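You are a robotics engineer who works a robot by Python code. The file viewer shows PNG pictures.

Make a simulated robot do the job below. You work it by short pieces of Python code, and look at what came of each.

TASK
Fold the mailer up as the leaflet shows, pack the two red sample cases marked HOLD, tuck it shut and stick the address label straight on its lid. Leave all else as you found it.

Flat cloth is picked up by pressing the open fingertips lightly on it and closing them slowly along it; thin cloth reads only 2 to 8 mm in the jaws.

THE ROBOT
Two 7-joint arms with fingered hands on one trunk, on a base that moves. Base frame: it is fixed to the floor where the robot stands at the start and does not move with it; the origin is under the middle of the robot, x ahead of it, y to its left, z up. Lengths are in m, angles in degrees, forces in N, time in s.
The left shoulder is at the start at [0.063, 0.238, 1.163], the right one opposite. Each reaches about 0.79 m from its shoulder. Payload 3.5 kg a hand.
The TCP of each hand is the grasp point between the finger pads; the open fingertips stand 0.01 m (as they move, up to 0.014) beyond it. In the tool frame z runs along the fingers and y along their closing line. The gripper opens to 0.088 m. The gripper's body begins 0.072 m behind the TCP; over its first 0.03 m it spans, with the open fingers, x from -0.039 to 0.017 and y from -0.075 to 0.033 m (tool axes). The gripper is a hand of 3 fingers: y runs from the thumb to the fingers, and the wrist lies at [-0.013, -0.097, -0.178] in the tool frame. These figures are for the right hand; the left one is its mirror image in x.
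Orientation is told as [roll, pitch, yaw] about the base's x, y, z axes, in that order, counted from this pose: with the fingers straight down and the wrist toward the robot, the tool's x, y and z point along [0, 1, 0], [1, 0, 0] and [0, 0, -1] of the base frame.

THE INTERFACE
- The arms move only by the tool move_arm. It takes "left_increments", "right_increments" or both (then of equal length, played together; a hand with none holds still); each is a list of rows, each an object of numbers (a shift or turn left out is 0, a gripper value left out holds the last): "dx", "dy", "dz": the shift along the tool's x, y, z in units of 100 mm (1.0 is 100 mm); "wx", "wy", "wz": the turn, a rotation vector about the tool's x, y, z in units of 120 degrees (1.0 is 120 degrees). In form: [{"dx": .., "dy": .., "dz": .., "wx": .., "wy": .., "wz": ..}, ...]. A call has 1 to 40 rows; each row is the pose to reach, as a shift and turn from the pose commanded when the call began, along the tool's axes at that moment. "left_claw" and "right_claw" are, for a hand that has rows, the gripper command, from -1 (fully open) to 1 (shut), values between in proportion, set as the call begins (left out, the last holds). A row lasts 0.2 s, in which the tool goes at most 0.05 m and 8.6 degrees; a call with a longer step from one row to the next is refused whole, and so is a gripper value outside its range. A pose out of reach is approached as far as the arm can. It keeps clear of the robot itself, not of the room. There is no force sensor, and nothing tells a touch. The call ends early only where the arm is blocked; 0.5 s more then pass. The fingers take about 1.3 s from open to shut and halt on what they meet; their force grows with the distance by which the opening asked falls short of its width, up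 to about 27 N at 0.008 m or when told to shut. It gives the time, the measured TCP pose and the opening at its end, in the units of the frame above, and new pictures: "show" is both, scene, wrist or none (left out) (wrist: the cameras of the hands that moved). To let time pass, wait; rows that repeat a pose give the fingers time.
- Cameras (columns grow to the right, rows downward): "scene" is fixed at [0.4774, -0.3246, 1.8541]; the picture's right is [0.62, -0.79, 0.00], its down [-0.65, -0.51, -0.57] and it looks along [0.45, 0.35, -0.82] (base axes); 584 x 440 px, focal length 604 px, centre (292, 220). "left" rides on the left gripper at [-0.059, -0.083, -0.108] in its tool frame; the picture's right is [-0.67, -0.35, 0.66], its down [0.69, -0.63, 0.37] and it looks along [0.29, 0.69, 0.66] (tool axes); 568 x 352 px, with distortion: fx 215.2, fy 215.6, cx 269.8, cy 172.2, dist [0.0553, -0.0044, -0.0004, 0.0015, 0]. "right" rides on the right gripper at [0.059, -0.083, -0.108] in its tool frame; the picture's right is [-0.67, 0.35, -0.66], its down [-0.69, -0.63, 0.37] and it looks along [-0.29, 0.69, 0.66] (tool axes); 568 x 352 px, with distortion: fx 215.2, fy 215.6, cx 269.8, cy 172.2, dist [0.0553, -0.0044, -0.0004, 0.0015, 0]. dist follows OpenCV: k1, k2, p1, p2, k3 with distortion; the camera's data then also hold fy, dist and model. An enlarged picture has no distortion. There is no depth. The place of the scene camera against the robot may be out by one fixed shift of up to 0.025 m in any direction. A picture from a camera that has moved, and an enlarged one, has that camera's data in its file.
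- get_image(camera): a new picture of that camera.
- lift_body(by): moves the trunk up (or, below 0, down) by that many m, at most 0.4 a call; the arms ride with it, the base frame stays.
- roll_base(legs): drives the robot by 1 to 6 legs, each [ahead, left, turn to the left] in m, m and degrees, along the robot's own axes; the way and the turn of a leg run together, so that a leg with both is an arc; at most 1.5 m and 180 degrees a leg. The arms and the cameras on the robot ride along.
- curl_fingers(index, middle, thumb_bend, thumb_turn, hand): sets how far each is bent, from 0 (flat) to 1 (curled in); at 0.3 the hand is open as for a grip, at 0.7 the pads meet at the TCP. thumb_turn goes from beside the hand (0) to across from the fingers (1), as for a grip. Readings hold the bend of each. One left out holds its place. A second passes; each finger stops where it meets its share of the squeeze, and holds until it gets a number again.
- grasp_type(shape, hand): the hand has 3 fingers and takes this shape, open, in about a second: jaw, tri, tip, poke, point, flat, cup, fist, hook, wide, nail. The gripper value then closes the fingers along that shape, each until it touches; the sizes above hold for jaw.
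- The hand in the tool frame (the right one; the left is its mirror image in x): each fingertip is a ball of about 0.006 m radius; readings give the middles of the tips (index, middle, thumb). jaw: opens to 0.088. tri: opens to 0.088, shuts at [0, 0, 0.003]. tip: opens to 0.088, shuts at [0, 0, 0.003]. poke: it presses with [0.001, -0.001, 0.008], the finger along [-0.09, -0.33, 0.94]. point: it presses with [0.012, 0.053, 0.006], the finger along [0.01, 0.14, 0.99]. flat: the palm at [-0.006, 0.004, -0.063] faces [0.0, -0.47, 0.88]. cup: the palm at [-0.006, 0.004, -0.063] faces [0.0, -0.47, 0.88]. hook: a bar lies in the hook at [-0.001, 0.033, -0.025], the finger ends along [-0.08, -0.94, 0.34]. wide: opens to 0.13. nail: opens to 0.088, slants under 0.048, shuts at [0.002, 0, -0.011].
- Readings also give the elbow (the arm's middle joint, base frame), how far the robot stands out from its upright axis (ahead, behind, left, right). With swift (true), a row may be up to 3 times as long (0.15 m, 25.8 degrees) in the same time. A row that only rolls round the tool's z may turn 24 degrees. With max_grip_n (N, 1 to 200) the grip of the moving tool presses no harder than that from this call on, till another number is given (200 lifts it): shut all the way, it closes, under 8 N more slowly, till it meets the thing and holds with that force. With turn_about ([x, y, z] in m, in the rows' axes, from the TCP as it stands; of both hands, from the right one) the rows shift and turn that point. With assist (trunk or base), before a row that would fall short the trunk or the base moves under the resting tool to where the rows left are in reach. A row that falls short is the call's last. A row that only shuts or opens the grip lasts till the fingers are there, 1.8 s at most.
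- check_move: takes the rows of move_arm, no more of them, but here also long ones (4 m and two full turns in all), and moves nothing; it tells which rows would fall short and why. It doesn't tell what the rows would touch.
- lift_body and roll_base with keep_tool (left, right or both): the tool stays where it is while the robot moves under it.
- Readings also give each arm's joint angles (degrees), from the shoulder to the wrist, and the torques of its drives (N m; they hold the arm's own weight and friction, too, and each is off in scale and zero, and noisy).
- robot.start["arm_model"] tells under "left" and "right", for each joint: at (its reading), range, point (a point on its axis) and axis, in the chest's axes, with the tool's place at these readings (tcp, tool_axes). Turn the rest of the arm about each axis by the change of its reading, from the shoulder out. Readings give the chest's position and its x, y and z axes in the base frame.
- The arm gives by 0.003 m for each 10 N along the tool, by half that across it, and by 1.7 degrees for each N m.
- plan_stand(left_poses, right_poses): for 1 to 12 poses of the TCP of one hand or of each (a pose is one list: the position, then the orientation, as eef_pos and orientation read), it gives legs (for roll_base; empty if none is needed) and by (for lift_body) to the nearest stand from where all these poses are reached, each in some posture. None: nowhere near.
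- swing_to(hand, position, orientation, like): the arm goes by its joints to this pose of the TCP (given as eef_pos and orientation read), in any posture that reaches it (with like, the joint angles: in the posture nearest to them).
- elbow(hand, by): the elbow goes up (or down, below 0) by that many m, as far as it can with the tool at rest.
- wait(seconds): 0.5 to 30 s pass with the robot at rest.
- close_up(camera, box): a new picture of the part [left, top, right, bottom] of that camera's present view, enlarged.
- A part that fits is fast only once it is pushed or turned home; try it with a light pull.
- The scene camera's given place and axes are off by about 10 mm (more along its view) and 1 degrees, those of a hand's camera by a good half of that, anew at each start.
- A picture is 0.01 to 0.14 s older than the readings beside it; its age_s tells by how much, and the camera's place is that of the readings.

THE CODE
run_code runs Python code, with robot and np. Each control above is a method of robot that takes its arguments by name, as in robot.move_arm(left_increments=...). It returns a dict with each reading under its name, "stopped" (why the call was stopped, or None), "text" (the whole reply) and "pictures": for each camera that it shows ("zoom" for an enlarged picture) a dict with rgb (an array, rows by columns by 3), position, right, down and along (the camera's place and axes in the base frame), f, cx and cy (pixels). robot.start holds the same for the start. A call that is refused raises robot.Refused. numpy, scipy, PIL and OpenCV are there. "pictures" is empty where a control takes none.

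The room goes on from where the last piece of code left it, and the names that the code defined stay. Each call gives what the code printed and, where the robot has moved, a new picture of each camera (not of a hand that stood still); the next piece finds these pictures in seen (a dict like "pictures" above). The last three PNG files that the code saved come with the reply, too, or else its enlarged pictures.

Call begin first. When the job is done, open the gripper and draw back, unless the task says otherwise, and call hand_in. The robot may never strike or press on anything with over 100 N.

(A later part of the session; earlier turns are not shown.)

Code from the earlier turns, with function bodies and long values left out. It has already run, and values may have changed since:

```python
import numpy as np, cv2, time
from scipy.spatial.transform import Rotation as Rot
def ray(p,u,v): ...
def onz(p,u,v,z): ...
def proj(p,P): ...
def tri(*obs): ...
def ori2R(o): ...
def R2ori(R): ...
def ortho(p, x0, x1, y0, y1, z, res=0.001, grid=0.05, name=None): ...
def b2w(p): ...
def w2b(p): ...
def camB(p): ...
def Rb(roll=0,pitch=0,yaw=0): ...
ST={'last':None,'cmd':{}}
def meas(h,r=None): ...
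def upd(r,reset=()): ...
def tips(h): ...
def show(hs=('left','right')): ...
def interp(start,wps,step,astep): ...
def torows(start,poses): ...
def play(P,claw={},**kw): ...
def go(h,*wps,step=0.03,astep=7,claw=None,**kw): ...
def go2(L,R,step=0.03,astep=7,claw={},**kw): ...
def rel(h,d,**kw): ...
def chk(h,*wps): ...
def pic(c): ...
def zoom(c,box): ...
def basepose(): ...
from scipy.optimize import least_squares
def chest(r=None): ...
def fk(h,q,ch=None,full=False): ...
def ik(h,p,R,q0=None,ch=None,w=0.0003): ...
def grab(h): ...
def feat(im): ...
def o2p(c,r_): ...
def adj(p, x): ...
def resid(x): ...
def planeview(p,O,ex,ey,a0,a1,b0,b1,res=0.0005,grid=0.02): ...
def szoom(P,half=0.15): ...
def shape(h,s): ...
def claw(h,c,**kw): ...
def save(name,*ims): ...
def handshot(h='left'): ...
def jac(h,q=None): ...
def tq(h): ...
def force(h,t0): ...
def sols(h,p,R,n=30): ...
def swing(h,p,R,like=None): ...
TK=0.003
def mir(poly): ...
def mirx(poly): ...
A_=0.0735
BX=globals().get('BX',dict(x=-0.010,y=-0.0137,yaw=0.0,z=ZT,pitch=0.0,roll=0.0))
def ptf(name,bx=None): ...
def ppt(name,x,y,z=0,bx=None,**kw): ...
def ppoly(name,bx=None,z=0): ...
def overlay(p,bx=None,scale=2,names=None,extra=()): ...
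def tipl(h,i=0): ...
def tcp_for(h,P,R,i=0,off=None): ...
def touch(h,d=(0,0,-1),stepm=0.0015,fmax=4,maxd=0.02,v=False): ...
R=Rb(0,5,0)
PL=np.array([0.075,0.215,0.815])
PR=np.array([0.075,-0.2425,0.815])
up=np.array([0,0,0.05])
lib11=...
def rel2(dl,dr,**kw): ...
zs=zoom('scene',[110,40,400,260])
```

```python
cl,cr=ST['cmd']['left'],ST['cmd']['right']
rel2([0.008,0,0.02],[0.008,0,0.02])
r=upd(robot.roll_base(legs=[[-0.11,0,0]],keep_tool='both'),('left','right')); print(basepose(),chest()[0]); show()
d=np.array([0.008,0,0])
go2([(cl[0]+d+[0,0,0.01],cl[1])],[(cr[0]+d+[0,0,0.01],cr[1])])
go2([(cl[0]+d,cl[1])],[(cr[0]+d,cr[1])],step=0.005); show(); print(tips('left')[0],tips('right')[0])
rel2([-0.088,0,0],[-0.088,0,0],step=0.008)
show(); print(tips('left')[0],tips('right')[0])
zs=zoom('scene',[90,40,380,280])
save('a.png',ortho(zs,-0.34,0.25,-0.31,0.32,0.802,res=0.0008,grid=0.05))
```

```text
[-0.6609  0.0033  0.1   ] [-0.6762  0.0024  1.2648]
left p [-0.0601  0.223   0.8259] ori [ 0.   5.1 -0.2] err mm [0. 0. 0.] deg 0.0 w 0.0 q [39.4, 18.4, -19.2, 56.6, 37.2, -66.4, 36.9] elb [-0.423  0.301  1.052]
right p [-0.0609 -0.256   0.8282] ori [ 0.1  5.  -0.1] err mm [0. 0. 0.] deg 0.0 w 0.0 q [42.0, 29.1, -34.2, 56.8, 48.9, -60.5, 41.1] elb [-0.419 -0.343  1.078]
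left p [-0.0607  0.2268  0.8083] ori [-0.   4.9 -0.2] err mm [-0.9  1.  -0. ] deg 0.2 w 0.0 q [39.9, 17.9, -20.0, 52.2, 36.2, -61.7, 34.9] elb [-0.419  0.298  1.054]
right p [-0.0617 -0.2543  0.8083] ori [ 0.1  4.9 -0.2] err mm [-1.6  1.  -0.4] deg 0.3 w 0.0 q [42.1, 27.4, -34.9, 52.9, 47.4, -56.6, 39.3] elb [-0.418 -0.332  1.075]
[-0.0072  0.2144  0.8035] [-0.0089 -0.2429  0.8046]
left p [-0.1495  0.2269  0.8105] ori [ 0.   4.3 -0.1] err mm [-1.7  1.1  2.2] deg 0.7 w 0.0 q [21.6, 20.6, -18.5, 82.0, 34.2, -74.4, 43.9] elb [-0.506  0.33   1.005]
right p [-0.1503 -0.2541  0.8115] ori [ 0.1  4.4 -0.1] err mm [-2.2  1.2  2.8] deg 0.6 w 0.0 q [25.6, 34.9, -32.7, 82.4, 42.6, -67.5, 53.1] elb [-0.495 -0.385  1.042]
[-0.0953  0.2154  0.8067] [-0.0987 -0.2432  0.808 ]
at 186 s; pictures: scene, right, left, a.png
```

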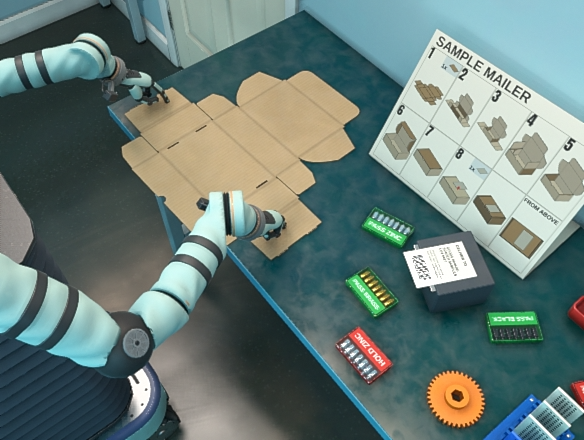

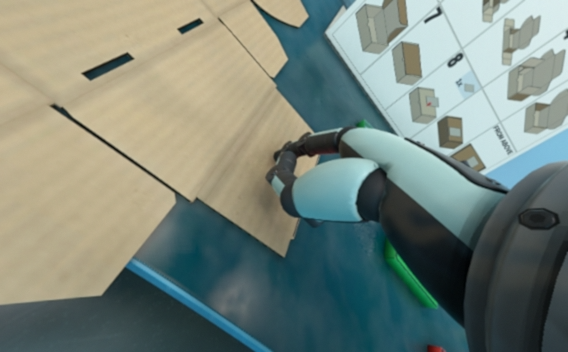

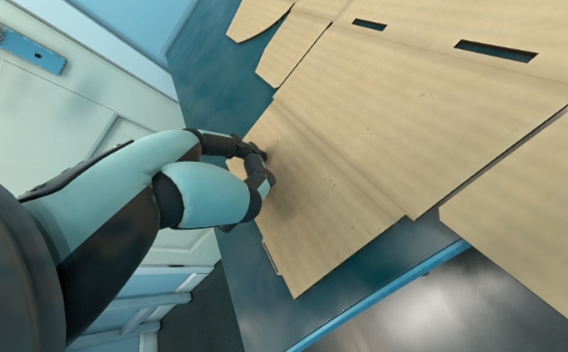

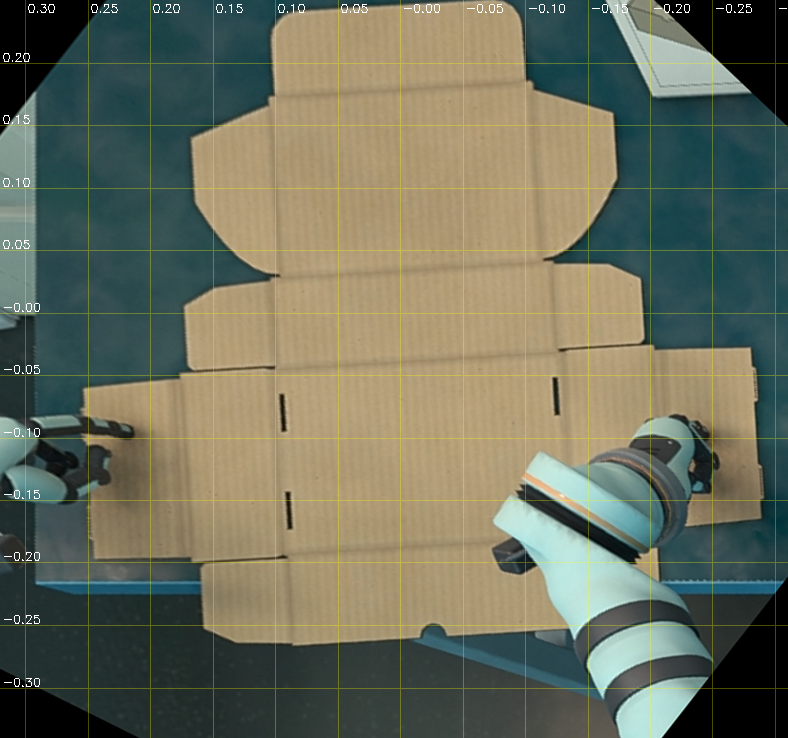

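```python
rel2([0,0,0.04],[0,0,0.04])
shape('left','nail'); shape('right','nail')
go2([(None,None)],[(None,None)],claw={'left':0.1,'right':0.1})
print(ST['last']['left_fingertips'],ST['last']['right_fingertips'])
R=Rb(0,10,0)
PL=np.array([-0.038,0.2145,0.812]); PR=np.array([-0.011,-0.241,0.812])
up=np.array([0,0,0.03])
go2([(tcp_for('left',PL+up,R),R)],[(tcp_for('right',PR+up,R),R)])
go2([(tcp_for('left',PL,R),R)],[(tcp_for('right',PR,R),R)],step=0.012)
for i in range(5):
    rel2([0,0,-0.0015],[0,0,-0.0015]); print(ST['cmd']['left'][0][2],meas('left')[0][2],tips('left')[0],'|',ST['cmd']['right'][0][2],meas('right')[0][2],tips('right')[0])
print(tips('left'),tips('right'))
```

```text
[[-0.0008, 0.0262, -0.0118], [0.0079, -0.0036, -0.0387], [0.0004, -0.0267, -0.0121]] [[0.0015, 0.023, -0.012], [-0.0076, -0.0026, -0.0409], [-0.0001, -0.0245, -0.0121]]
0.8034288507693296 0.8046999999999999 [-0.0391  0.215   0.8119] | 0.8052131614112193 0.8055999999999999 [-0.0132 -0.2422  0.811 ]
0.8019288507693296 0.8028999999999998 [-0.0406  0.2147  0.8101] | 0.8037131614112194 0.8035999999999999 [-0.0141 -0.2415  0.8089]
0.8004288507693297 0.8006999999999999 [-0.0405  0.215   0.8078] | 0.8022131614112195 0.8031999999999999 [-0.014  -0.2414  0.8085]
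0.7989288507693297 0.7998999999999999 [-0.0399  0.2154  0.807 ] | 0.8007131614112195 0.8016999999999999 [-0.014  -0.2412  0.807 ]
0.7974288507693298 0.7996999999999999 [-0.0399  0.2152  0.8069] | 0.7992131614112196 0.8001999999999999 [-0.0124 -0.241   0.8056]
[[-0.0399  0.2152  0.8069]
 [-0.0647  0.2241  0.8384]
 [-0.092   0.2166  0.8161]] [[-0.0124 -0.241   0.8056]
 [-0.0354 -0.249   0.8406]
 [-0.0645 -0.2416  0.8176]]
at 197 s; pictures: scene, right, left
```

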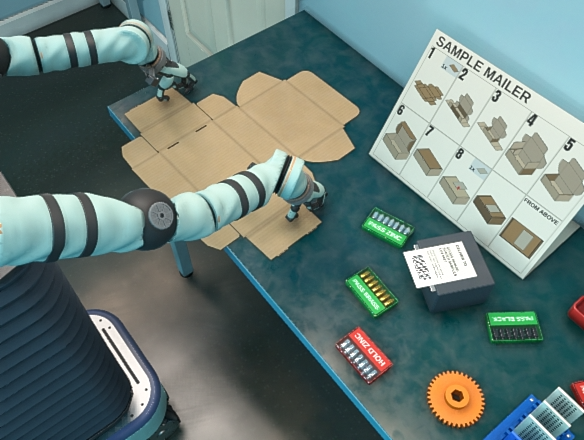

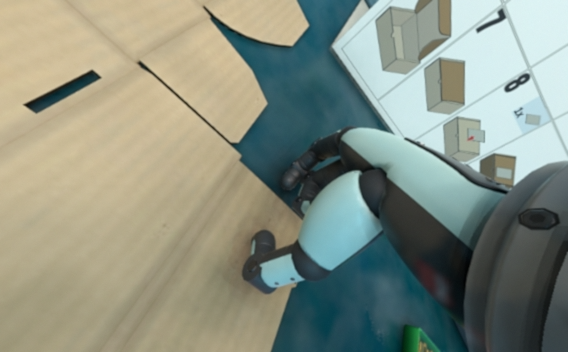

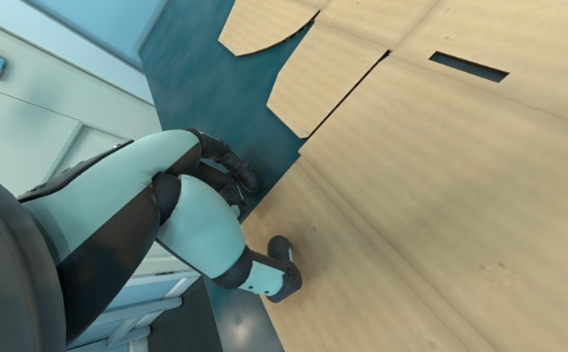

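```python
rel2([0,0,0.0005],[0,0,-0.001])
rel2([-0.005,0,0],[-0.032,0,0],step=0.006); print(tips('left')[0],tips('right')[0])
dl=-0.0945-tips('left')[0][0]; dr=-0.0945-tips('right')[0][0]
rel2([dl,0,0],[dr,0,0],step=0.006); print(tips('left')[0],tips('right')[0])
zs=zoom('scene',[90,40,380,280])
save('a.png',ortho(zs,-0.34,0.25,-0.31,0.32,0.802,res=0.0008,grid=0.05))
```

```text
[-0.0449  0.2141  0.8057] [-0.0465 -0.2416  0.8069]
[-0.097   0.2152  0.8049] [-0.0948 -0.2417  0.8071]
at 202 s; pictures: scene, right, left, a.png
```

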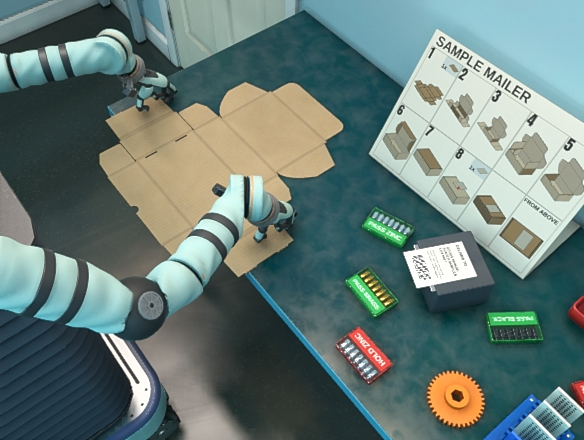

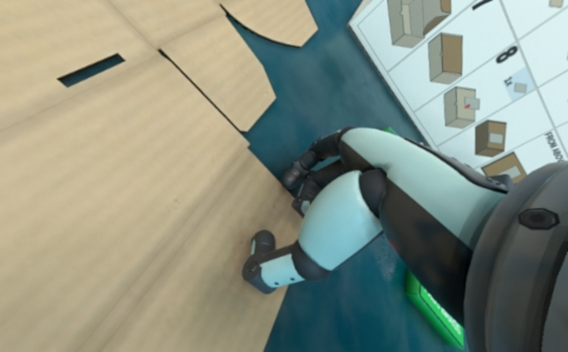

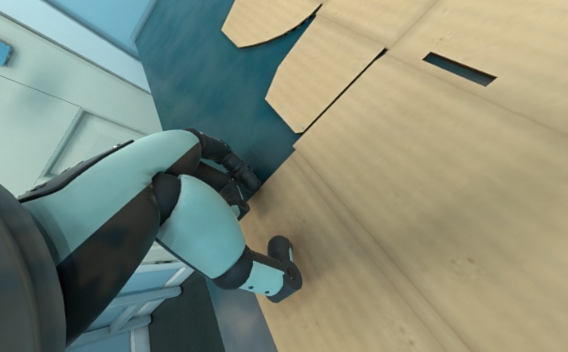

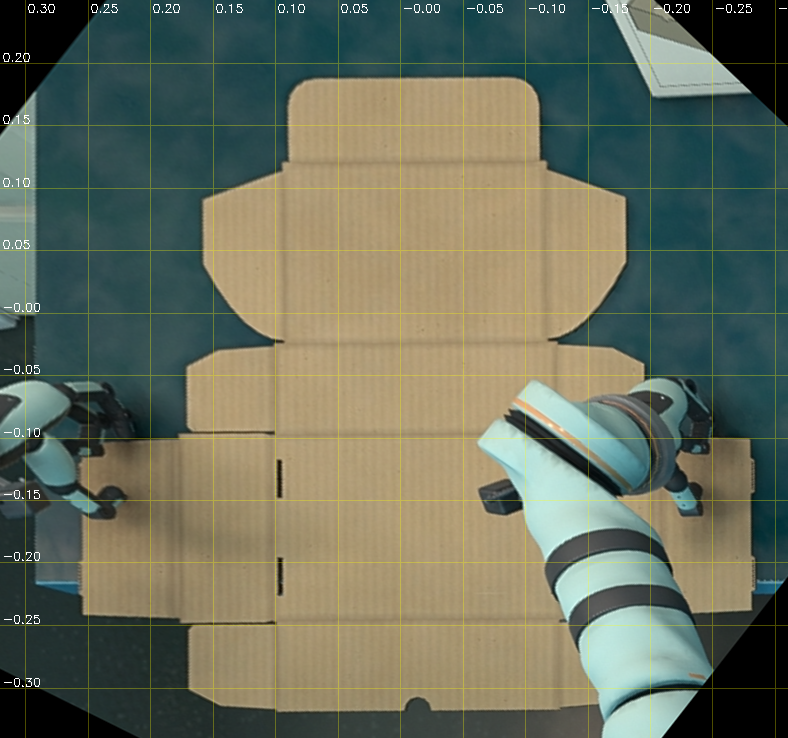

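```python
lib12=r'''
def simpath(h,wps,every=3):
    q=np.array(ST['last'][h+'_joint angles'],float)
    P=interp(ST['cmd'][h],wps,0.04,10)
    for i,(p,R) in enumerate(P):
        q,e=ik(h,p,R,q)
        if i%every==0 or i==len(P)-1 or e>0.002:
            pts=fk(h,q,full=True)[2]; print(i,'e%.4f'%e,q.round(0),'elb',pts[3].round(2),'wr',pts[5].round(2))
def chk(h,*wps):
    P=interp(ST['cmd'][h],wps,0.05,12)
    if len(P)>40: P=[P[int(round(i))] for i in np.linspace(0,len(P)-1,40)]
    return robot.check_move(**{h+'_increments':torows(ST['cmd'][h],P)})['text']
'''
open('lib.py','a').write(lib12); exec(lib12)
BX.update(x=-0.1715,y=-0.013,yaw=0.25)
rel2([0.008,0,0.003],[0.008,0,0.003]); rel2([0,0,0.08],[0,0,0.1])
shape('left','jaw'); shape('right','point')
go('left',([-0.172,0.0,0.88],Rb(0,0,-90)))
go('left',([-0.172,0.0,0.816],None),step=0.015)
go('left',([-0.172,0.0,0.8095],None),step=0.003); show(['left'])
def fpose(th,r=0.055,y=-0.04,pitch=None,yaw=50):
    P=ppt('F',-A_-r,y,-(TK+0.006),F=th)
    if pitch is None: pitch=np.interp(th,[0,30,120],[-68,-60,-30])
    R=Rb(0,pitch,yaw); return tcp_for('right',P,R),R
p0,R0_=fpose(-8)
W=[(p0+[-0.05,-0.1,0.15],Rb(0,-30,40)),(p0+[-0.04,-0.03,0.05],R0_),(p0+[-0.04,-0.03,0],R0_),(p0,R0_)]+[fpose(t) for t in range(0,121,15)]
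simpath('right',W); print(chk('right',*W))
```

```text
left p [-0.1738 -0.0018  0.8124] ori [  0.4  -0.1 -90.1] err mm [-1.8 -1.8  2.9] deg 0.4 w 0.0851 q [44.3, 6.2, -31.2, 49.6, 84.3, -77.4, -47.7] elb [-0.413  0.228  1.058]
0 e0.0000 [ 30.  39. -29.  93.  56. -81.  54.] elb [-0.47 -0.4   1.06] wr [-0.23 -0.26  1.08]
3 e0.0000 [  6.  46. -28. 117.  41. -53.  39.] elb [-0.6  -0.45  1.05] wr [-0.36 -0.28  1.04]
6 e0.0000 [-14.  54. -32. 124.  23. -13.  17.] elb [-0.69 -0.47  1.08] wr [-0.48 -0.3   0.99]
9 e0.0000 [ -3.  37. -47.  84.  -2.  49.  -1.] elb [-0.65 -0.4   1.01] wr [-0.47 -0.28  0.82]
12 e0.0000 [ 10.  17. -54.  34. -17.  94. -16.] elb [-0.58 -0.3   0.97] wr [-0.46 -0.27  0.71]
15 e0.0000 [ 17.  13. -57.  29. -11.  91. -15.] elb [-0.55 -0.28  0.98] wr [-0.42 -0.24  0.72]
18 e0.0000 [  8.  33. -54.  75.   4.  45.  -1.] elb [-0.59 -0.38  1.  ] wr [-0.42 -0.25  0.81]
21 e0.0000 [ 13.  42. -54.  92.  16.  12.  13.] elb [-0.57 -0.42  1.03] wr [-0.38 -0.24  0.9 ]
23 e0.0000 [ 22.  45. -59.  95.  23.  -3.  20.] elb [-0.52 -0.42  1.05] wr [-0.35 -0.24  0.93]
every row is in reach
right fingertips at the last pose, as now bent (base frame): [[0.938, 0.341, 0.852], [0.889, 0.281, 0.864], [0.908, 0.323, 0.858]]
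at 213 s; pictures: scene, right, left
```

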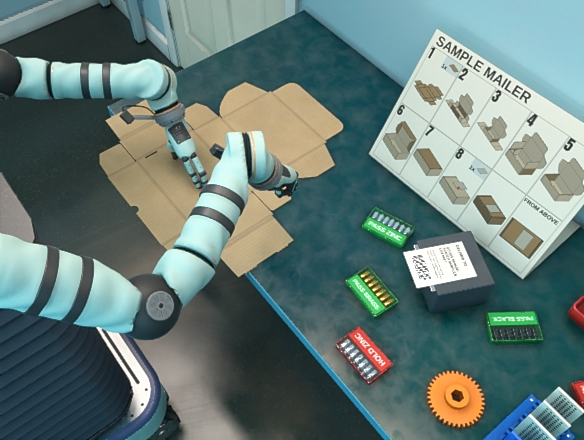

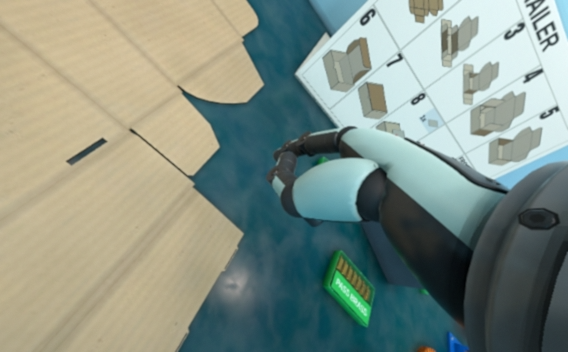

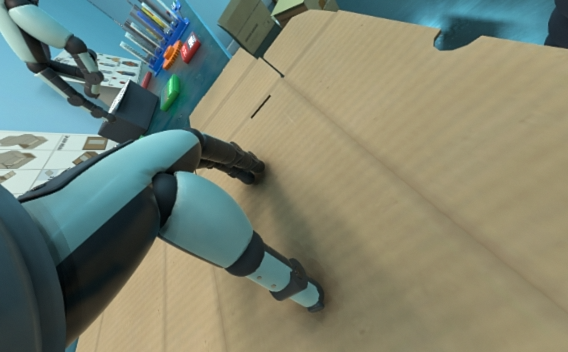

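```python
def fpose(th,r=0.055,y=-0.04,pitch=None,yaw=50):
    P=ppt('F',-A_-r,y,-(TK+0.006),F=th)
    if pitch is None: pitch=np.interp(th,[0,30,120],[-48,-45,-25])
    R=Rb(0,pitch,yaw); return tcp_for('right',P,R),R
p0,R0_=fpose(-15)
go('right',(p0+[-0.05,-0.1,0.15],Rb(0,-25,45)),(p0+[-0.04,-0.03,0.05],R0_),(p0+[-0.04,-0.03,0],R0_)); show(['right'])
go('right',(p0,R0_),step=0.015); print(tips('right'))
go('right',*[fpose(t) for t in range(-10,46,5)],step=0.01); show(); print(tips('right'))
BX['F']=45
zs=zoom('scene',[90,80,330,280]); pl=pic('left')
save('a.png',overlay(zs)); save('b.png',overlay(pl))
```

```text
right p [-0.3513 -0.1191  0.7399] ori [ -0.3 -48.1  50. ] err mm [-1.8 -1.2  0.2] deg 0.3 w 0.0 q [5.6, 37.1, -61.5, 72.9, 10.8, 47.6, -8.7] elb [-0.608 -0.4    1.008]
[[-0.2975 -0.0545  0.7795]
 [-0.3307 -0.1251  0.7674]
 [-0.3218 -0.0793  0.7748]]
left p [-0.1729 -0.0013  0.8159] ori [  0.5  -0.9 -89.9] err mm [-0.9 -1.3  6.4] deg 1.0 w 0.0807 q [44.3, 6.3, -30.7, 49.8, 84.8, -77.4, -48.0] elb [-0.41   0.229  1.055]
right p [-0.307  -0.0916  0.7986] ori [ -0.8 -41.6  50.6] err mm [-1.8 -0.5 -0.2] deg 0.6 w 0.0 q [8.2, 41.2, -56.0, 91.7, 21.3, 19.0, -1.3] elb [-0.589 -0.419  1.023]
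[[-0.2896 -0.054   0.8334]
 [-0.3249 -0.1249  0.8306]
 [-0.3157 -0.0787  0.833 ]]
at 221 s; pictures: scene, right, left, a.png, b.png
```

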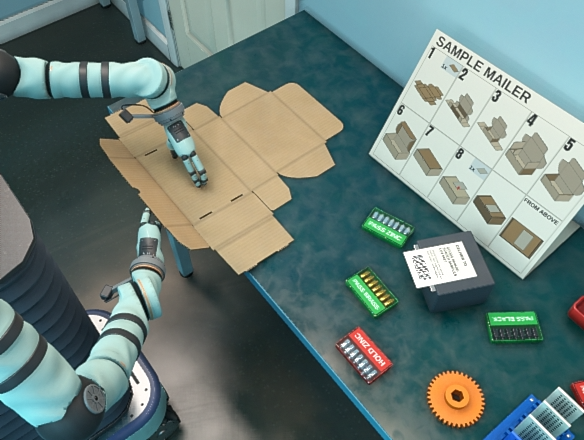

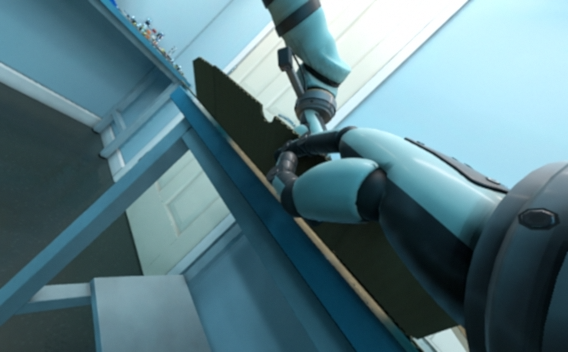

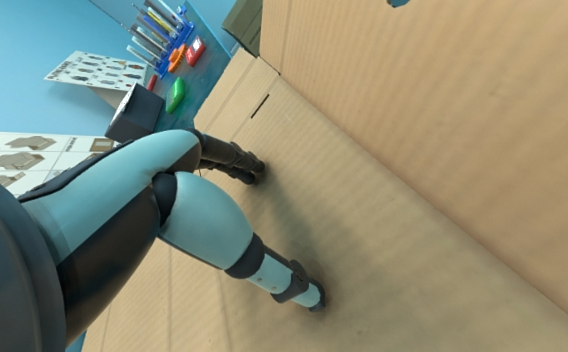

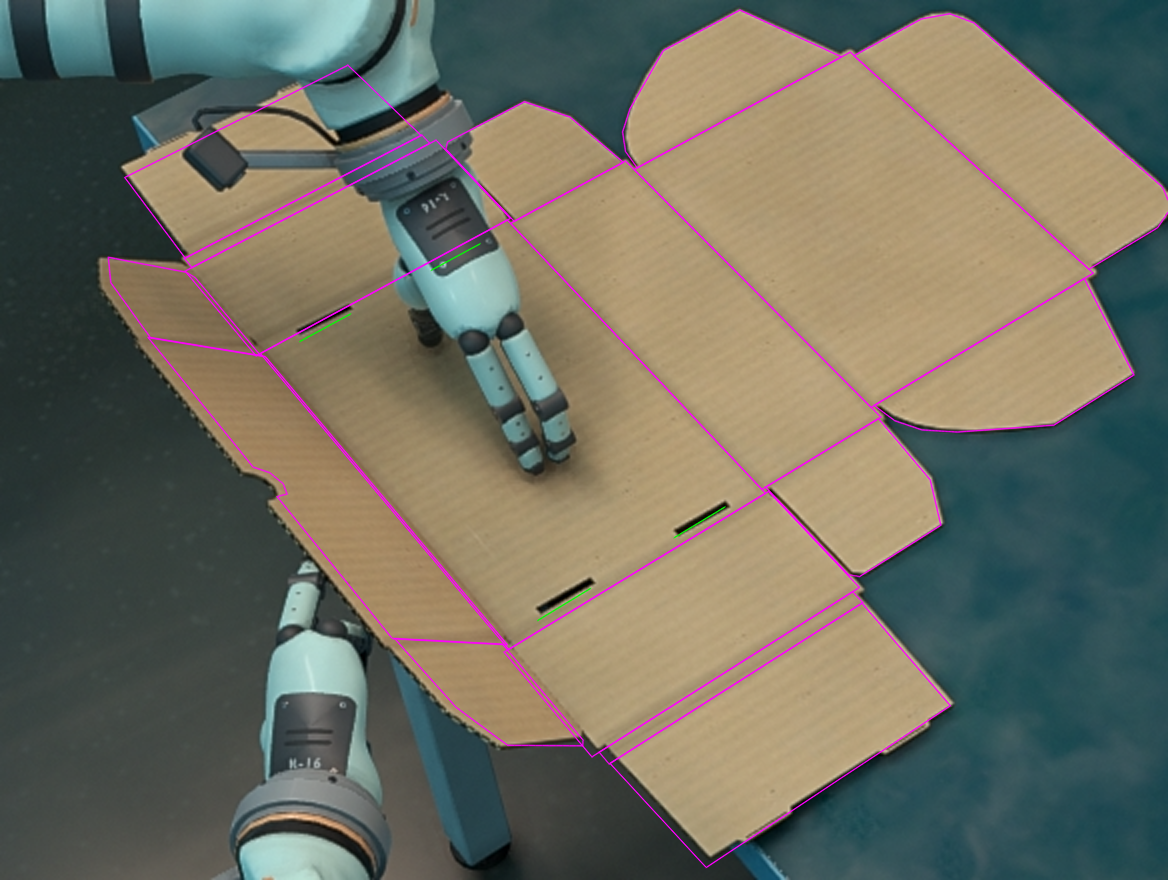

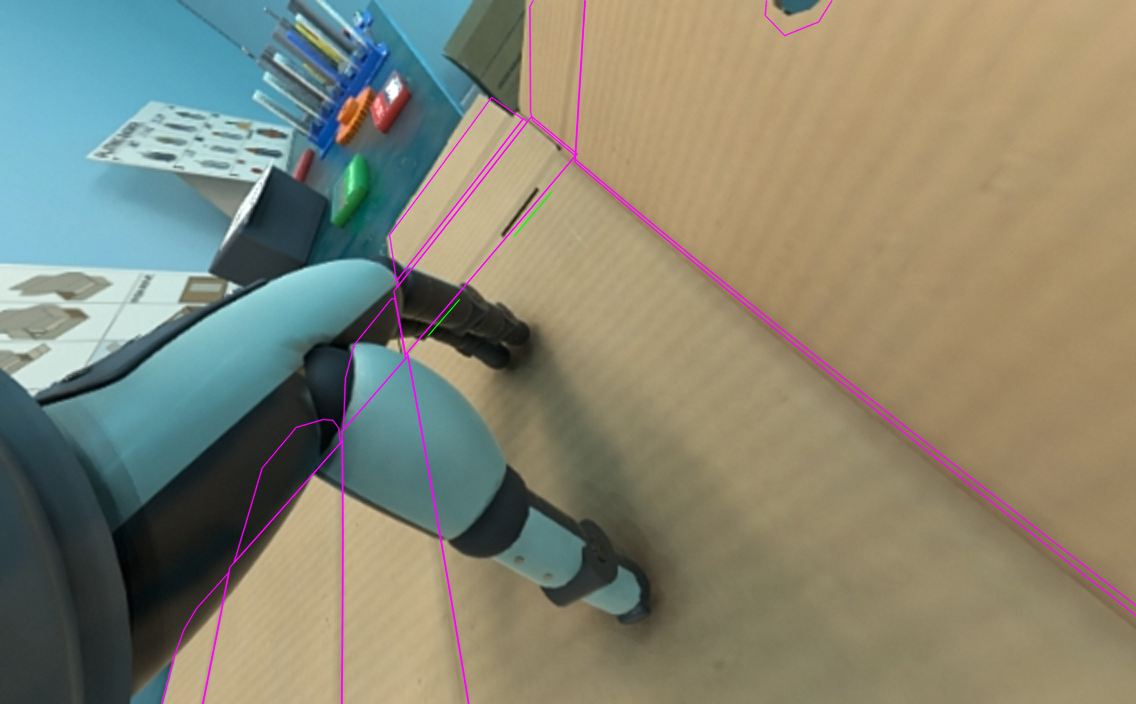

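```python
rel('left',[0,0,-0.002])
go('right',*[fpose(t) for t in range(50,96,5)],step=0.01); show(); print(tips('right')[0],ST['last']['right_fingertips'])
BX['F']=95
zs=zoom('scene',[90,80,330,280]); a=overlay(zs,scale=1)
go('right',*[fpose(t) for t in range(90,29,-10)],step=0.015); show()
robot.wait(seconds=1)
zs=zoom('scene',[90,80,330,280]); BX['F']=60
save('a.png',a,overlay(zs,scale=1)); pl=pic('left'); save('b.png',overlay(pl))
```

```text
left p [-0.1735 -0.0003  0.8126] ori [  0.5  -0.9 -90. ] err mm [-1.5 -0.3  5.1] deg 1.0 w 0.0795 q [44.3, 6.1, -30.7, 48.9, 84.7, -76.9, -48.9] elb [-0.41   0.225  1.056]
right p [-0.2705 -0.095   0.8298] ori [  0.  -30.9  50.2] err mm [-3.3 -0.4  0.1] deg 0.4 w 0.0 q [15.2, 44.8, -54.2, 100.0, 31.6, -4.7, 8.3] elb [-0.554 -0.433  1.043]
[-0.2494 -0.0524  0.8578] [[0.011, 0.054, -0.0003], [-0.008, -0.0065, -0.0485], [0.0146, 0.0262, -0.023]]
left p [-0.1732 -0.0003  0.8126] ori [  0.5  -0.9 -89.9] err mm [-1.2 -0.3  5.1] deg 1.0 w 0.0795 q [44.3, 6.1, -30.7, 48.9, 84.7, -76.9, -48.8] elb [-0.412  0.227  1.053]
right p [-0.313  -0.0906  0.7826] ori [ -0.2 -45.   50.2] err mm [-0.8 -0.9 -0.5] deg 0.2 w 0.0 q [7.9, 38.8, -57.7, 85.4, 17.5, 28.6, -3.4] elb [-0.593 -0.408  1.017]
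at 230 s; pictures: scene, right, left, a.png, b.png
```

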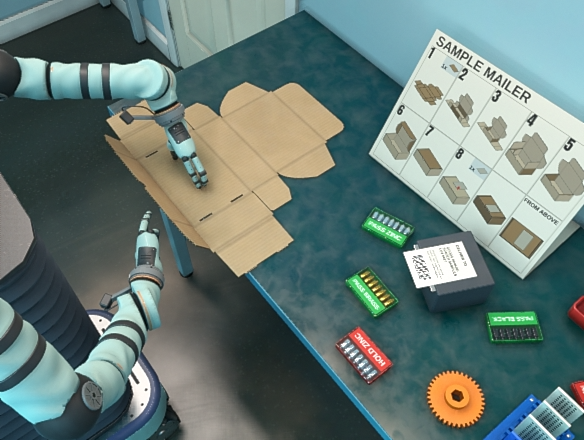

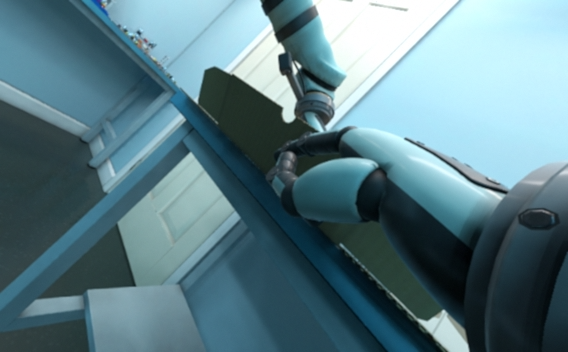

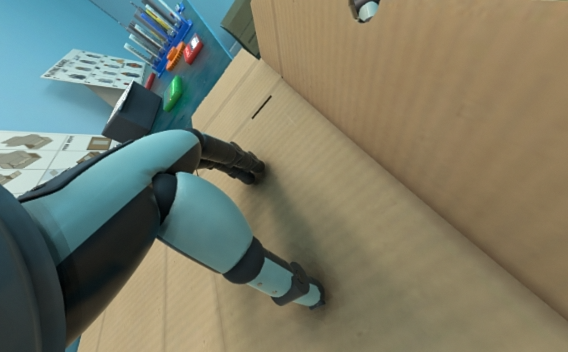

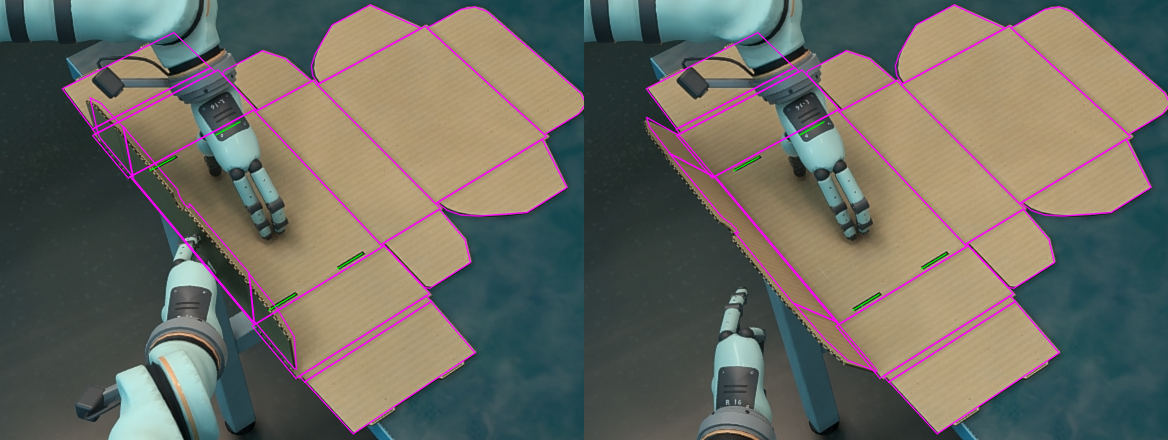

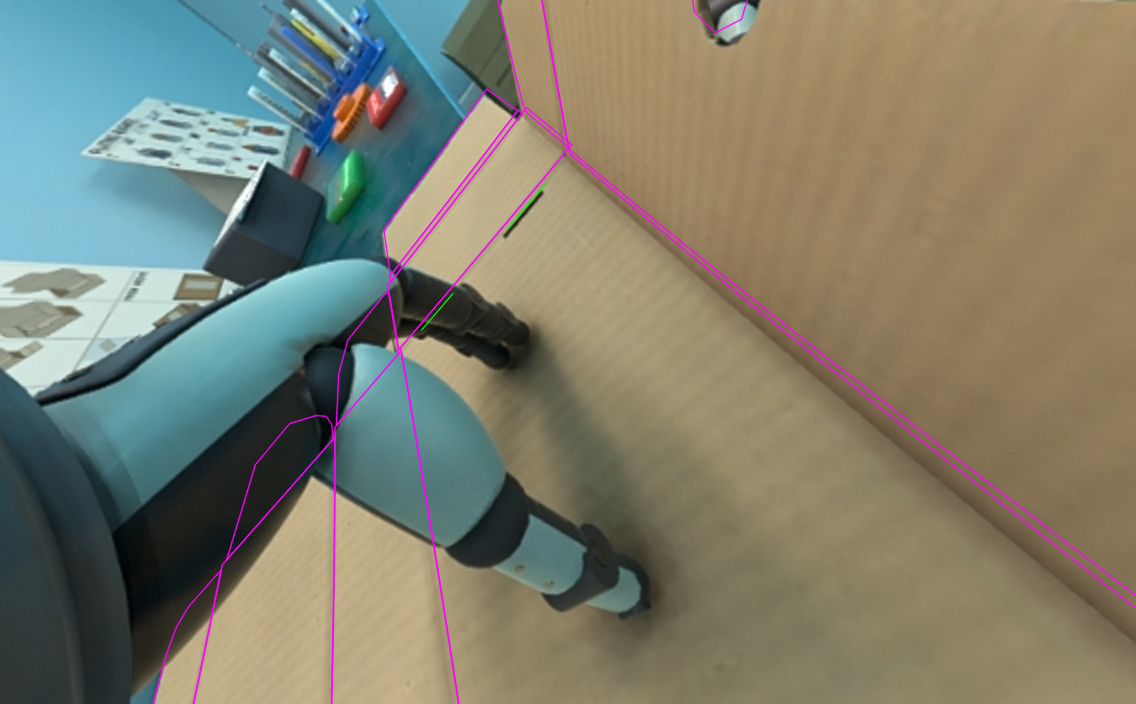

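```python
lib13=r'''
def fitbx(keys,obs,bx=None,prior=None):
    # obs: (picture, panel, (x,y[,z]), (u,v))
    bx=dict(bx or BX); x0=np.array([bx.get(k,0.) for k in keys],float)
    sc=np.array([0.001 if k in'xyz' else 1. for k in keys])
    def f(d):
        b=dict(bx); b.update(zip(keys,x0+d*sc))
        return np.r_[np.concatenate([proj(p,ppt(n,*xy,bx=b))[0]-np.array(uv) for p,n,xy,uv in obs]),d*0.01]
    s=least_squares(f,np.zeros(len(keys))); out=dict(zip(keys,np.round(x0+s.x*sc,4)))
    print({k:float(v) for k,v in out.items()},'res',s.fun[:2*len(obs)].round(1)); return {k:float(v) for k,v in out.items()}
def edgescore(p,bx,segs,w=1.2):
    g=cv2.GaussianBlur(p['rgb'].astype(np.float32),(0,0),w); tot=0
    for n,a,b in segs:
        R,t=ptf(n,bx); P=(np.array(a)+(np.array(b)-np.array(a))*np.linspace(0.05,0.95,25)[:,None])@R.T+t
        uv=proj(p,P); d=np.gradient(uv,axis=0); nn=np.stack([-d[:,1],d[:,0]],1); nn/=np.linalg.norm(nn,axis=1)[:,None]+1e-9
        def smp(q): return cv2.remap(g,q[None,:,0].astype(np.float32),q[None,:,1].astype(np.float32),cv2.INTER_LINEAR,borderMode=cv2.BORDER_REPLICATE)[0]
        tot+=np.abs((smp(uv+1.5*nn)-smp(uv-1.5*nn)).mean(0)).sum()
    return tot
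'''
open('lib.py','a').write(lib13); exec(lib13)
go('right',*[fpose(t) for t in range(40,126,5)],step=0.012); show(); print(tips('right')[0])
BX['F']=122
zs=zoom('scene',[90,80,330,280]); a=overlay(zs,scale=1); pl=pic('left'); b=overlay(pl,scale=1)
go('right',*[fpose(t) for t in range(115,59,-10)],step=0.015)
robot.wait(seconds=1)
zs=zoom('scene',[90,80,330,280]); BX['F']=90
save('a.png',a,overlay(zs,scale=1)); pl=pic('left'); save('b.png',b,overlay(pl,scale=1))
```

```text
left p [-0.1719 -0.0013  0.8118] ori [  0.5  -0.7 -89.8] err mm [ 0.1 -1.3  4.3] deg 0.9 w 0.0794 q [44.3, 6.1, -30.7, 48.9, 84.6, -76.8, -48.8] elb [-0.411  0.225  1.055]
right p [-0.2444 -0.0983  0.8273] ori [  0.1 -25.3  50.2] err mm [-1.8 -1.2 -0.1] deg 0.4 w 0.0804 q [22.7, 45.6, -57.9, 97.7, 36.9, -11.2, 12.4] elb [-0.518 -0.429  1.057]
[-0.2229 -0.0548  0.8489]
at 240 s; pictures: scene, right, a.png, b.png
```

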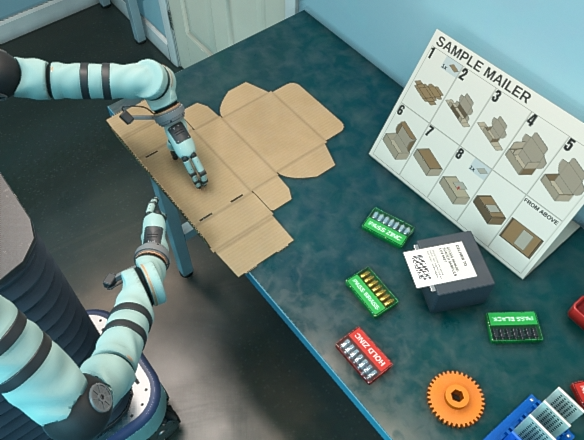

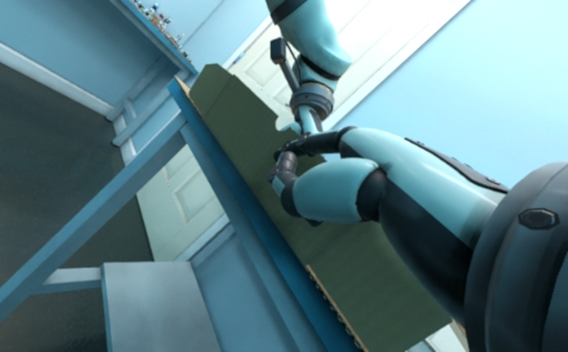

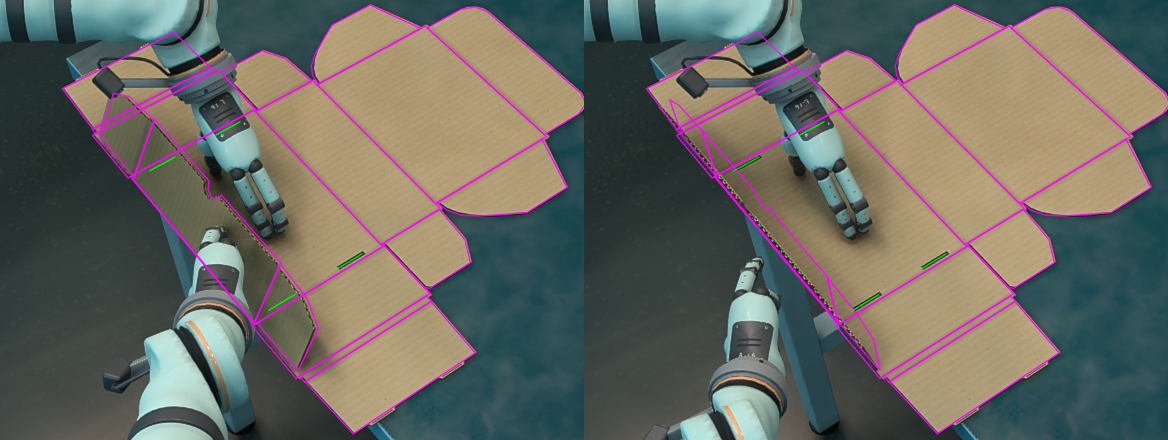

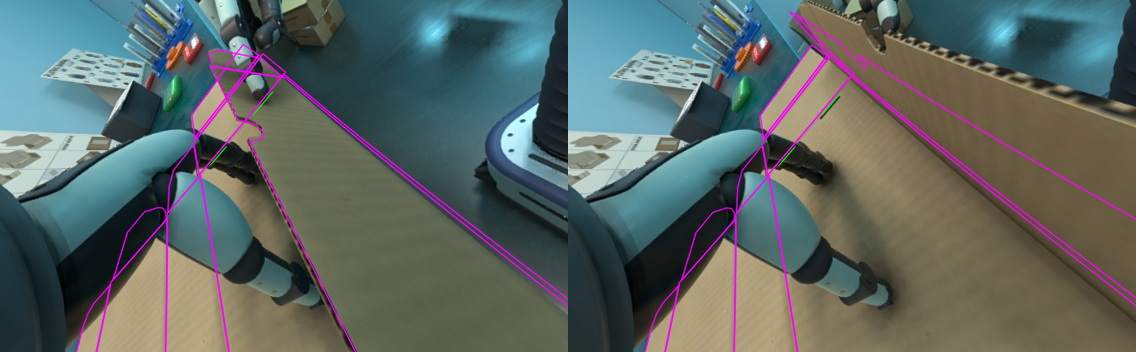

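```python
print(fitbx(['F'],[(pl,'F',(-0.136,0),(312,50)),(pl,'F',(-0.147,0.011),(320,37))]))
rel('left',[0,0,0.02]); rel('left',[0.027,0,0]); 
go('left',([-0.145,0.0,0.815],None),step=0.01); go('left',([-0.145,0.0,0.808],None),step=0.003)
def fpose(th,r=0.055,y=-0.04,pitch=None,yaw=50):
    P=ppt('F',-A_-r,y,-(TK+0.006),F=th)
    if pitch is None: pitch=np.interp(th,[0,30,120,145],[-48,-45,-25,-15])
    R=Rb(0,pitch,yaw); return tcp_for('right',P,R),R
go('right',*[fpose(t) for t in range(70,141,5)],step=0.012); show(); print(tips('right')[0])
BX['F']=138
zs=zoom('scene',[90,80,330,280]); a=overlay(zs,scale=1); pl=pic('left'); b=overlay(pl,scale=1)
robot.wait(seconds=2)
go('right',*[fpose(t) for t in range(130,69,-10)],step=0.015)
robot.wait(seconds=1)
zs=zoom('scene',[90,80,330,280]); BX['F']=90
save('a.png',a,overlay(zs,scale=1)); pl=pic('left'); save('b.png',b,overlay(pl,scale=1))
```

```text
{'F': 81.1957} res [-0.9 -1.1 -7.3 -7.2]
{'F': 81.1957}
left p [-0.1449  0.0017  0.8106] ori [  0.4  -0.5 -90. ] err mm [0.1 1.7 2.6] deg 0.6 w 0.0795 q [52.8, 2.4, -27.4, 30.9, 87.3, -74.1, -59.4] elb [-0.387  0.2    1.091]
right p [-0.2359 -0.0993  0.8261] ori [ -0.2 -17.6  50.4] err mm [-4.  -0.7  0.3] deg 0.7 w 0.0002 q [27.4, 45.0, -59.0, 97.4, 44.0, -22.6, 14.4] elb [-0.498 -0.422  1.065]
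[-0.2129 -0.0529  0.8413]
at 255 s; pictures: scene, right, left, a.png, b.png
```

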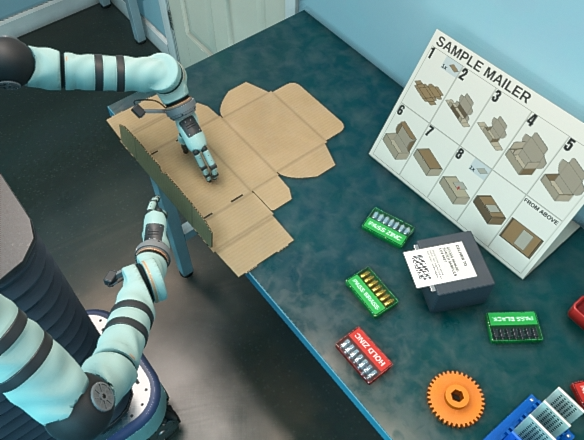

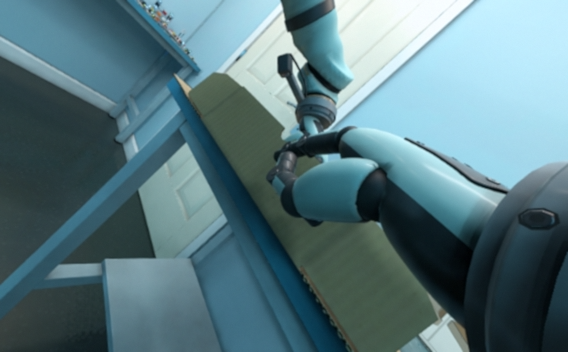

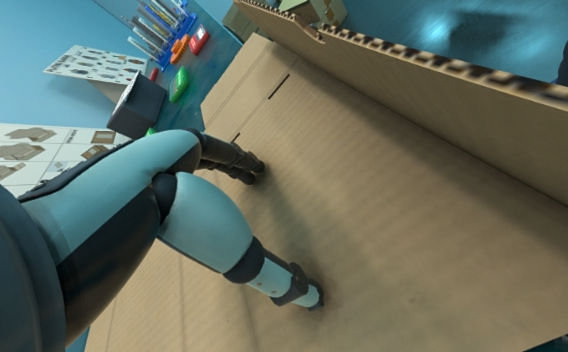

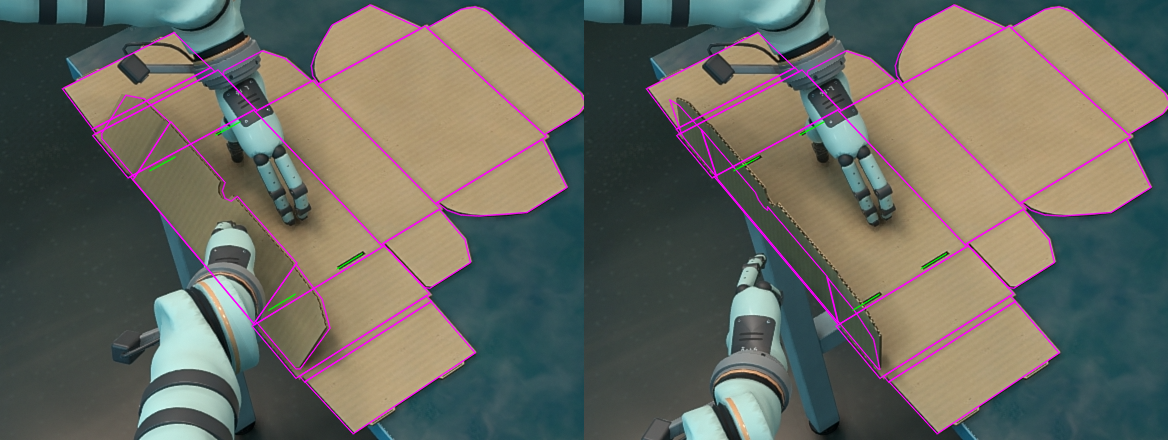

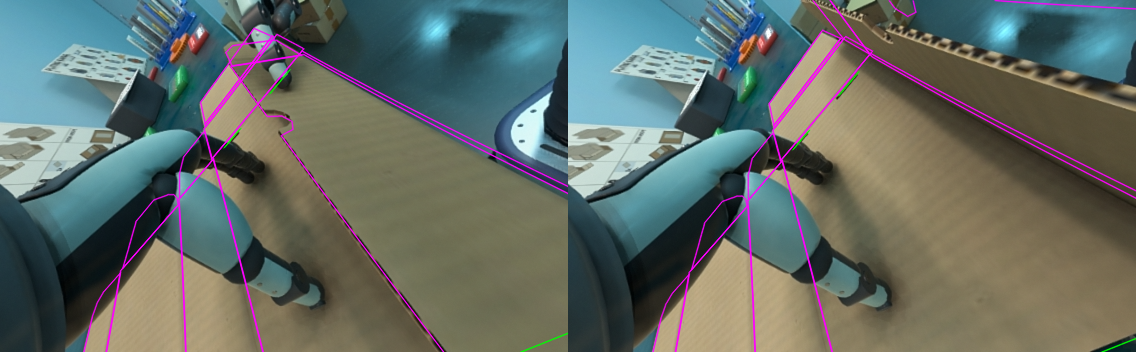

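```python
def scanang(p,key,rng_,segs,bx=None):
    b=dict(bx or BX); sc=[]
    for a in rng_:
        b[key]=a; sc.append(edgescore(p,b,segs))
    sc=np.array(sc); return rng_[int(sc.argmax())],sc.round(0)
print(fitbx(['F'],[(pl,'F',(-0.136,0),(320,41)),(pl,'F',(-0.147,0.011),(325,29))]))
robot.wait(seconds=5); pl=pic('left'); BX['F']=98; save('b.png',overlay(pl,scale=2))
```

```text
{'F': 99.5114} res [ 2.3 -1.4 -5.8 -1.5]
{'F': 99.5114}
at 262 s; pictures: scene, b.png
```

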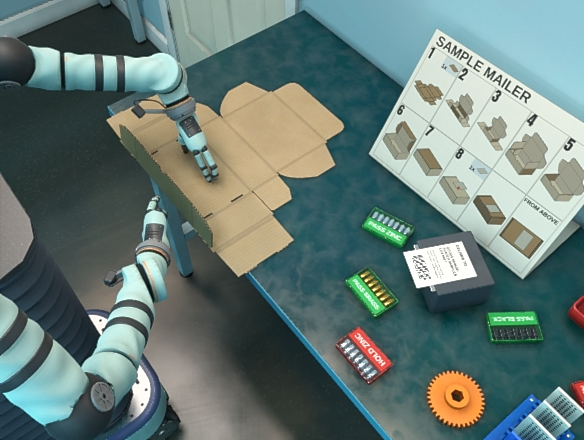

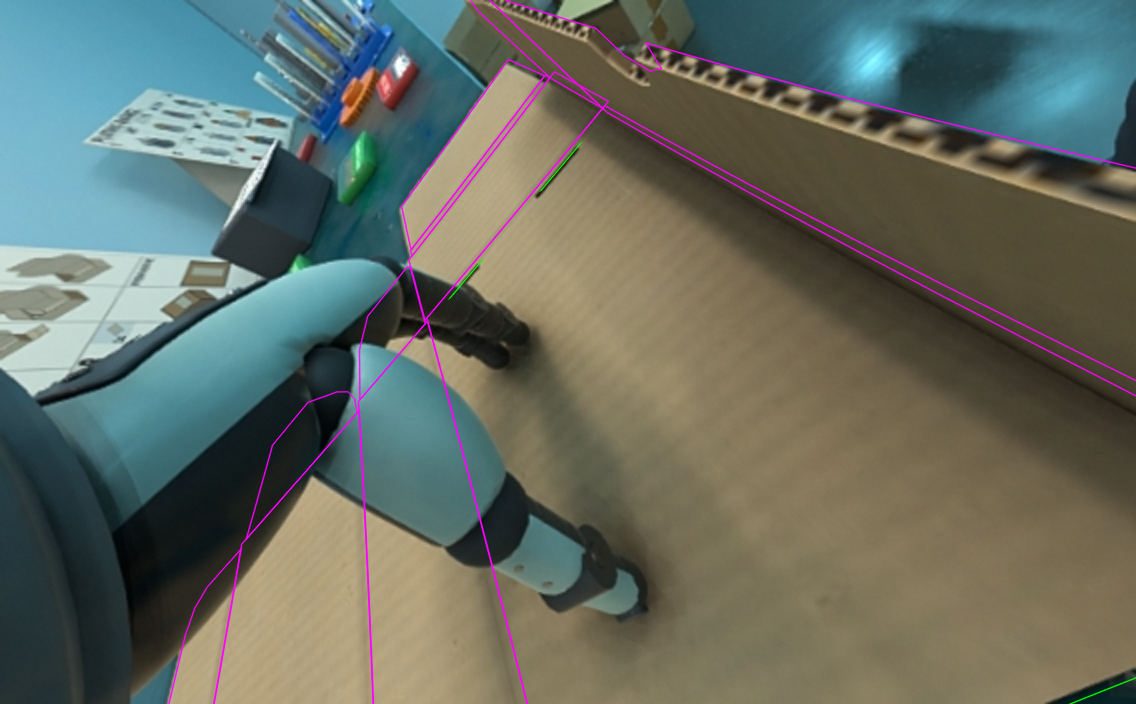

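```python
lib14=r'''
def chestat(bx_,z,by=0.0):
    dx=np.interp(z,[1.06,1.163,1.264,1.316,1.38],[0.05,0.009,-0.015,-0.02,-0.021]); t=np.interp(z,[1.06,1.163,1.264,1.316,1.38],[14,7.3,2.2,0.9,0.3])
    return np.array([bx_+dx,by,z]),Rot.from_euler('y',t,degrees=True).as_matrix()
def frame(a_t,b_t,a_w,b_w):
    def mk(a,b):
        a=np.array(a,float);a/=np.linalg.norm(a);b=np.array(b,float);b=b-a*(a@b);b/=np.linalg.norm(b);return np.array([a,b,np.cross(a,b)]).T
    return mk(a_w,b_w)@mk(a_t,b_t).T
def chop(h,psi,e,tw=0):
    d=np.array([np.cos(np.radians(e))*np.cos(np.radians(psi)),np.cos(np.radians(e))*np.sin(np.radians(psi)),-np.sin(np.radians(e))])
    R=frame([0,0.73,0.68],[1 if h=='right' else -1,0,0],d,[0,0,1])
    return Rot.from_rotvec(d*np.radians(tw)).as_matrix()@R
def tryik(h,p,R,ch=None,q0=None):
    q,e=ik(h,np.asarray(p,float),R,q0 if q0 is not None else [25,35,-25,90,60,-70,30],ch); pts=fk(h,q,ch,full=True)[2]
    print(h,'e%.4f'%e,q.round(0),'elb',pts[3].round(2),'wr',pts[5].round(2)); return q
'''
open('lib.py','a').write(lib14); exec(lib14)
BX['F']=99
mt=np.array([-0.009,0.082,-0.011])
for bx_,z in((-0.57,1.2),(-0.57,1.16),(-0.60,1.16)):
    ch=chestat(bx_,z); print(bx_,z)
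    tryik('left',[-0.237,0.03,0.851],Rb(0,8,0),ch)
    R=Rb(0,15,-20); tryik('left',np.array([-0.146,-0.02,0.808])-R@[0.009,0.082,-0.011],R,ch)
    for P,psi,e in(([0.06,-0.15,0.81],60,25),([0.0,-0.15,0.93],75,15),([-0.09,-0.10,0.87],90,20),([-0.13,-0.10,0.85],90,30)):
        R=chop('right',psi,e); tryik('right',np.array(P)-R@mt,R,ch)
```

```text
-0.57 1.2
left e0.0000 [  12.    1.  -41.  122.   32. -131.   86.] elb [-0.48  0.23  0.9 ] wr [-0.31  0.04  1.04]
left e0.0000 [  28.   13.  -50.  111.   52. -119.   83.] elb [-0.39  0.27  0.93] wr [-0.27  0.03  1.02]
right e0.0000 [ 39.  20.   0.  47. 112. -86.  28.] elb [-0.33 -0.32  0.98] wr [-0.05 -0.34  0.91]
right e0.0000 [  35.   29.   -2.   65.  137. -105.   42.] elb [-0.35 -0.36  0.99] wr [-0.06 -0.38  0.99]
right e0.0000 [  30.   31.  -14.   72.  140. -109.   39.] elb [-0.37 -0.37  0.97] wr [-0.09 -0.33  0.95]
right e0.0000 [ 24.  37. -20.  88. 131. -99.  44.] elb [-0.4  -0.4   0.98] wr [-0.13 -0.31  0.97]
-0.57 1.16
left e0.0001 [  15.   -3.  -40.  128.   40. -146.   93.] elb [-0.46  0.2   0.86] wr [-0.31  0.04  1.04]
left e0.0000 [  36.   15.  -51.  117.   65. -131.   96.] elb [-0.35  0.28  0.9 ] wr [-0.27  0.03  1.02]
right e0.0000 [ 37.  26.  -5.  62. 115. -84.  38.] elb [-0.34 -0.34  0.93] wr [-0.05 -0.34  0.91]
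right e0.0000 [  35.   34.   -3.   75.  139. -102.   49.] elb [-0.35 -0.38  0.95] wr [-0.06 -0.38  0.99]
right e0.0000 [  31.   39.  -19.   82.  145. -101.   41.] elb [-0.37 -0.41  0.95] wr [-0.09 -0.33  0.95]
right e0.0000 [ 26.  42. -19.  96. 134. -98.  50.] elb [-0.4  -0.42  0.95] wr [-0.13 -0.31  0.97]
-0.6 1.16
left e0.0000 [  21.    0.  -38.  123.   46. -145.   96.] elb [-0.46  0.22  0.87] wr [-0.31  0.04  1.04]
left e0.0000 [  42.   18.  -52.  112.   66. -123.   93.] elb [-0.35  0.29  0.93] wr [-0.27  0.03  1.02]
right e0.0000 [ 44.  23.  -1.  49. 113. -87.  34.] elb [-0.33 -0.32  0.95] wr [-0.05 -0.34  0.91]
right e0.0000 [  42.   32.   -3.   65.  139. -105.   46.] elb [-0.35 -0.37  0.97] wr [-0.06 -0.38  0.99]
right e0.0000 [  35.   31.  -11.   73.  142. -112.   46.] elb [-0.37 -0.37  0.94] wr [-0.09 -0.33  0.95]
right e0.0000 [  31.   39.  -19.   89.  135. -102.   50.] elb [-0.4  -0.41  0.95] wr [-0.13 -0.31  0.97]
at 262 s; pictures: none, as the robot has not moved
```

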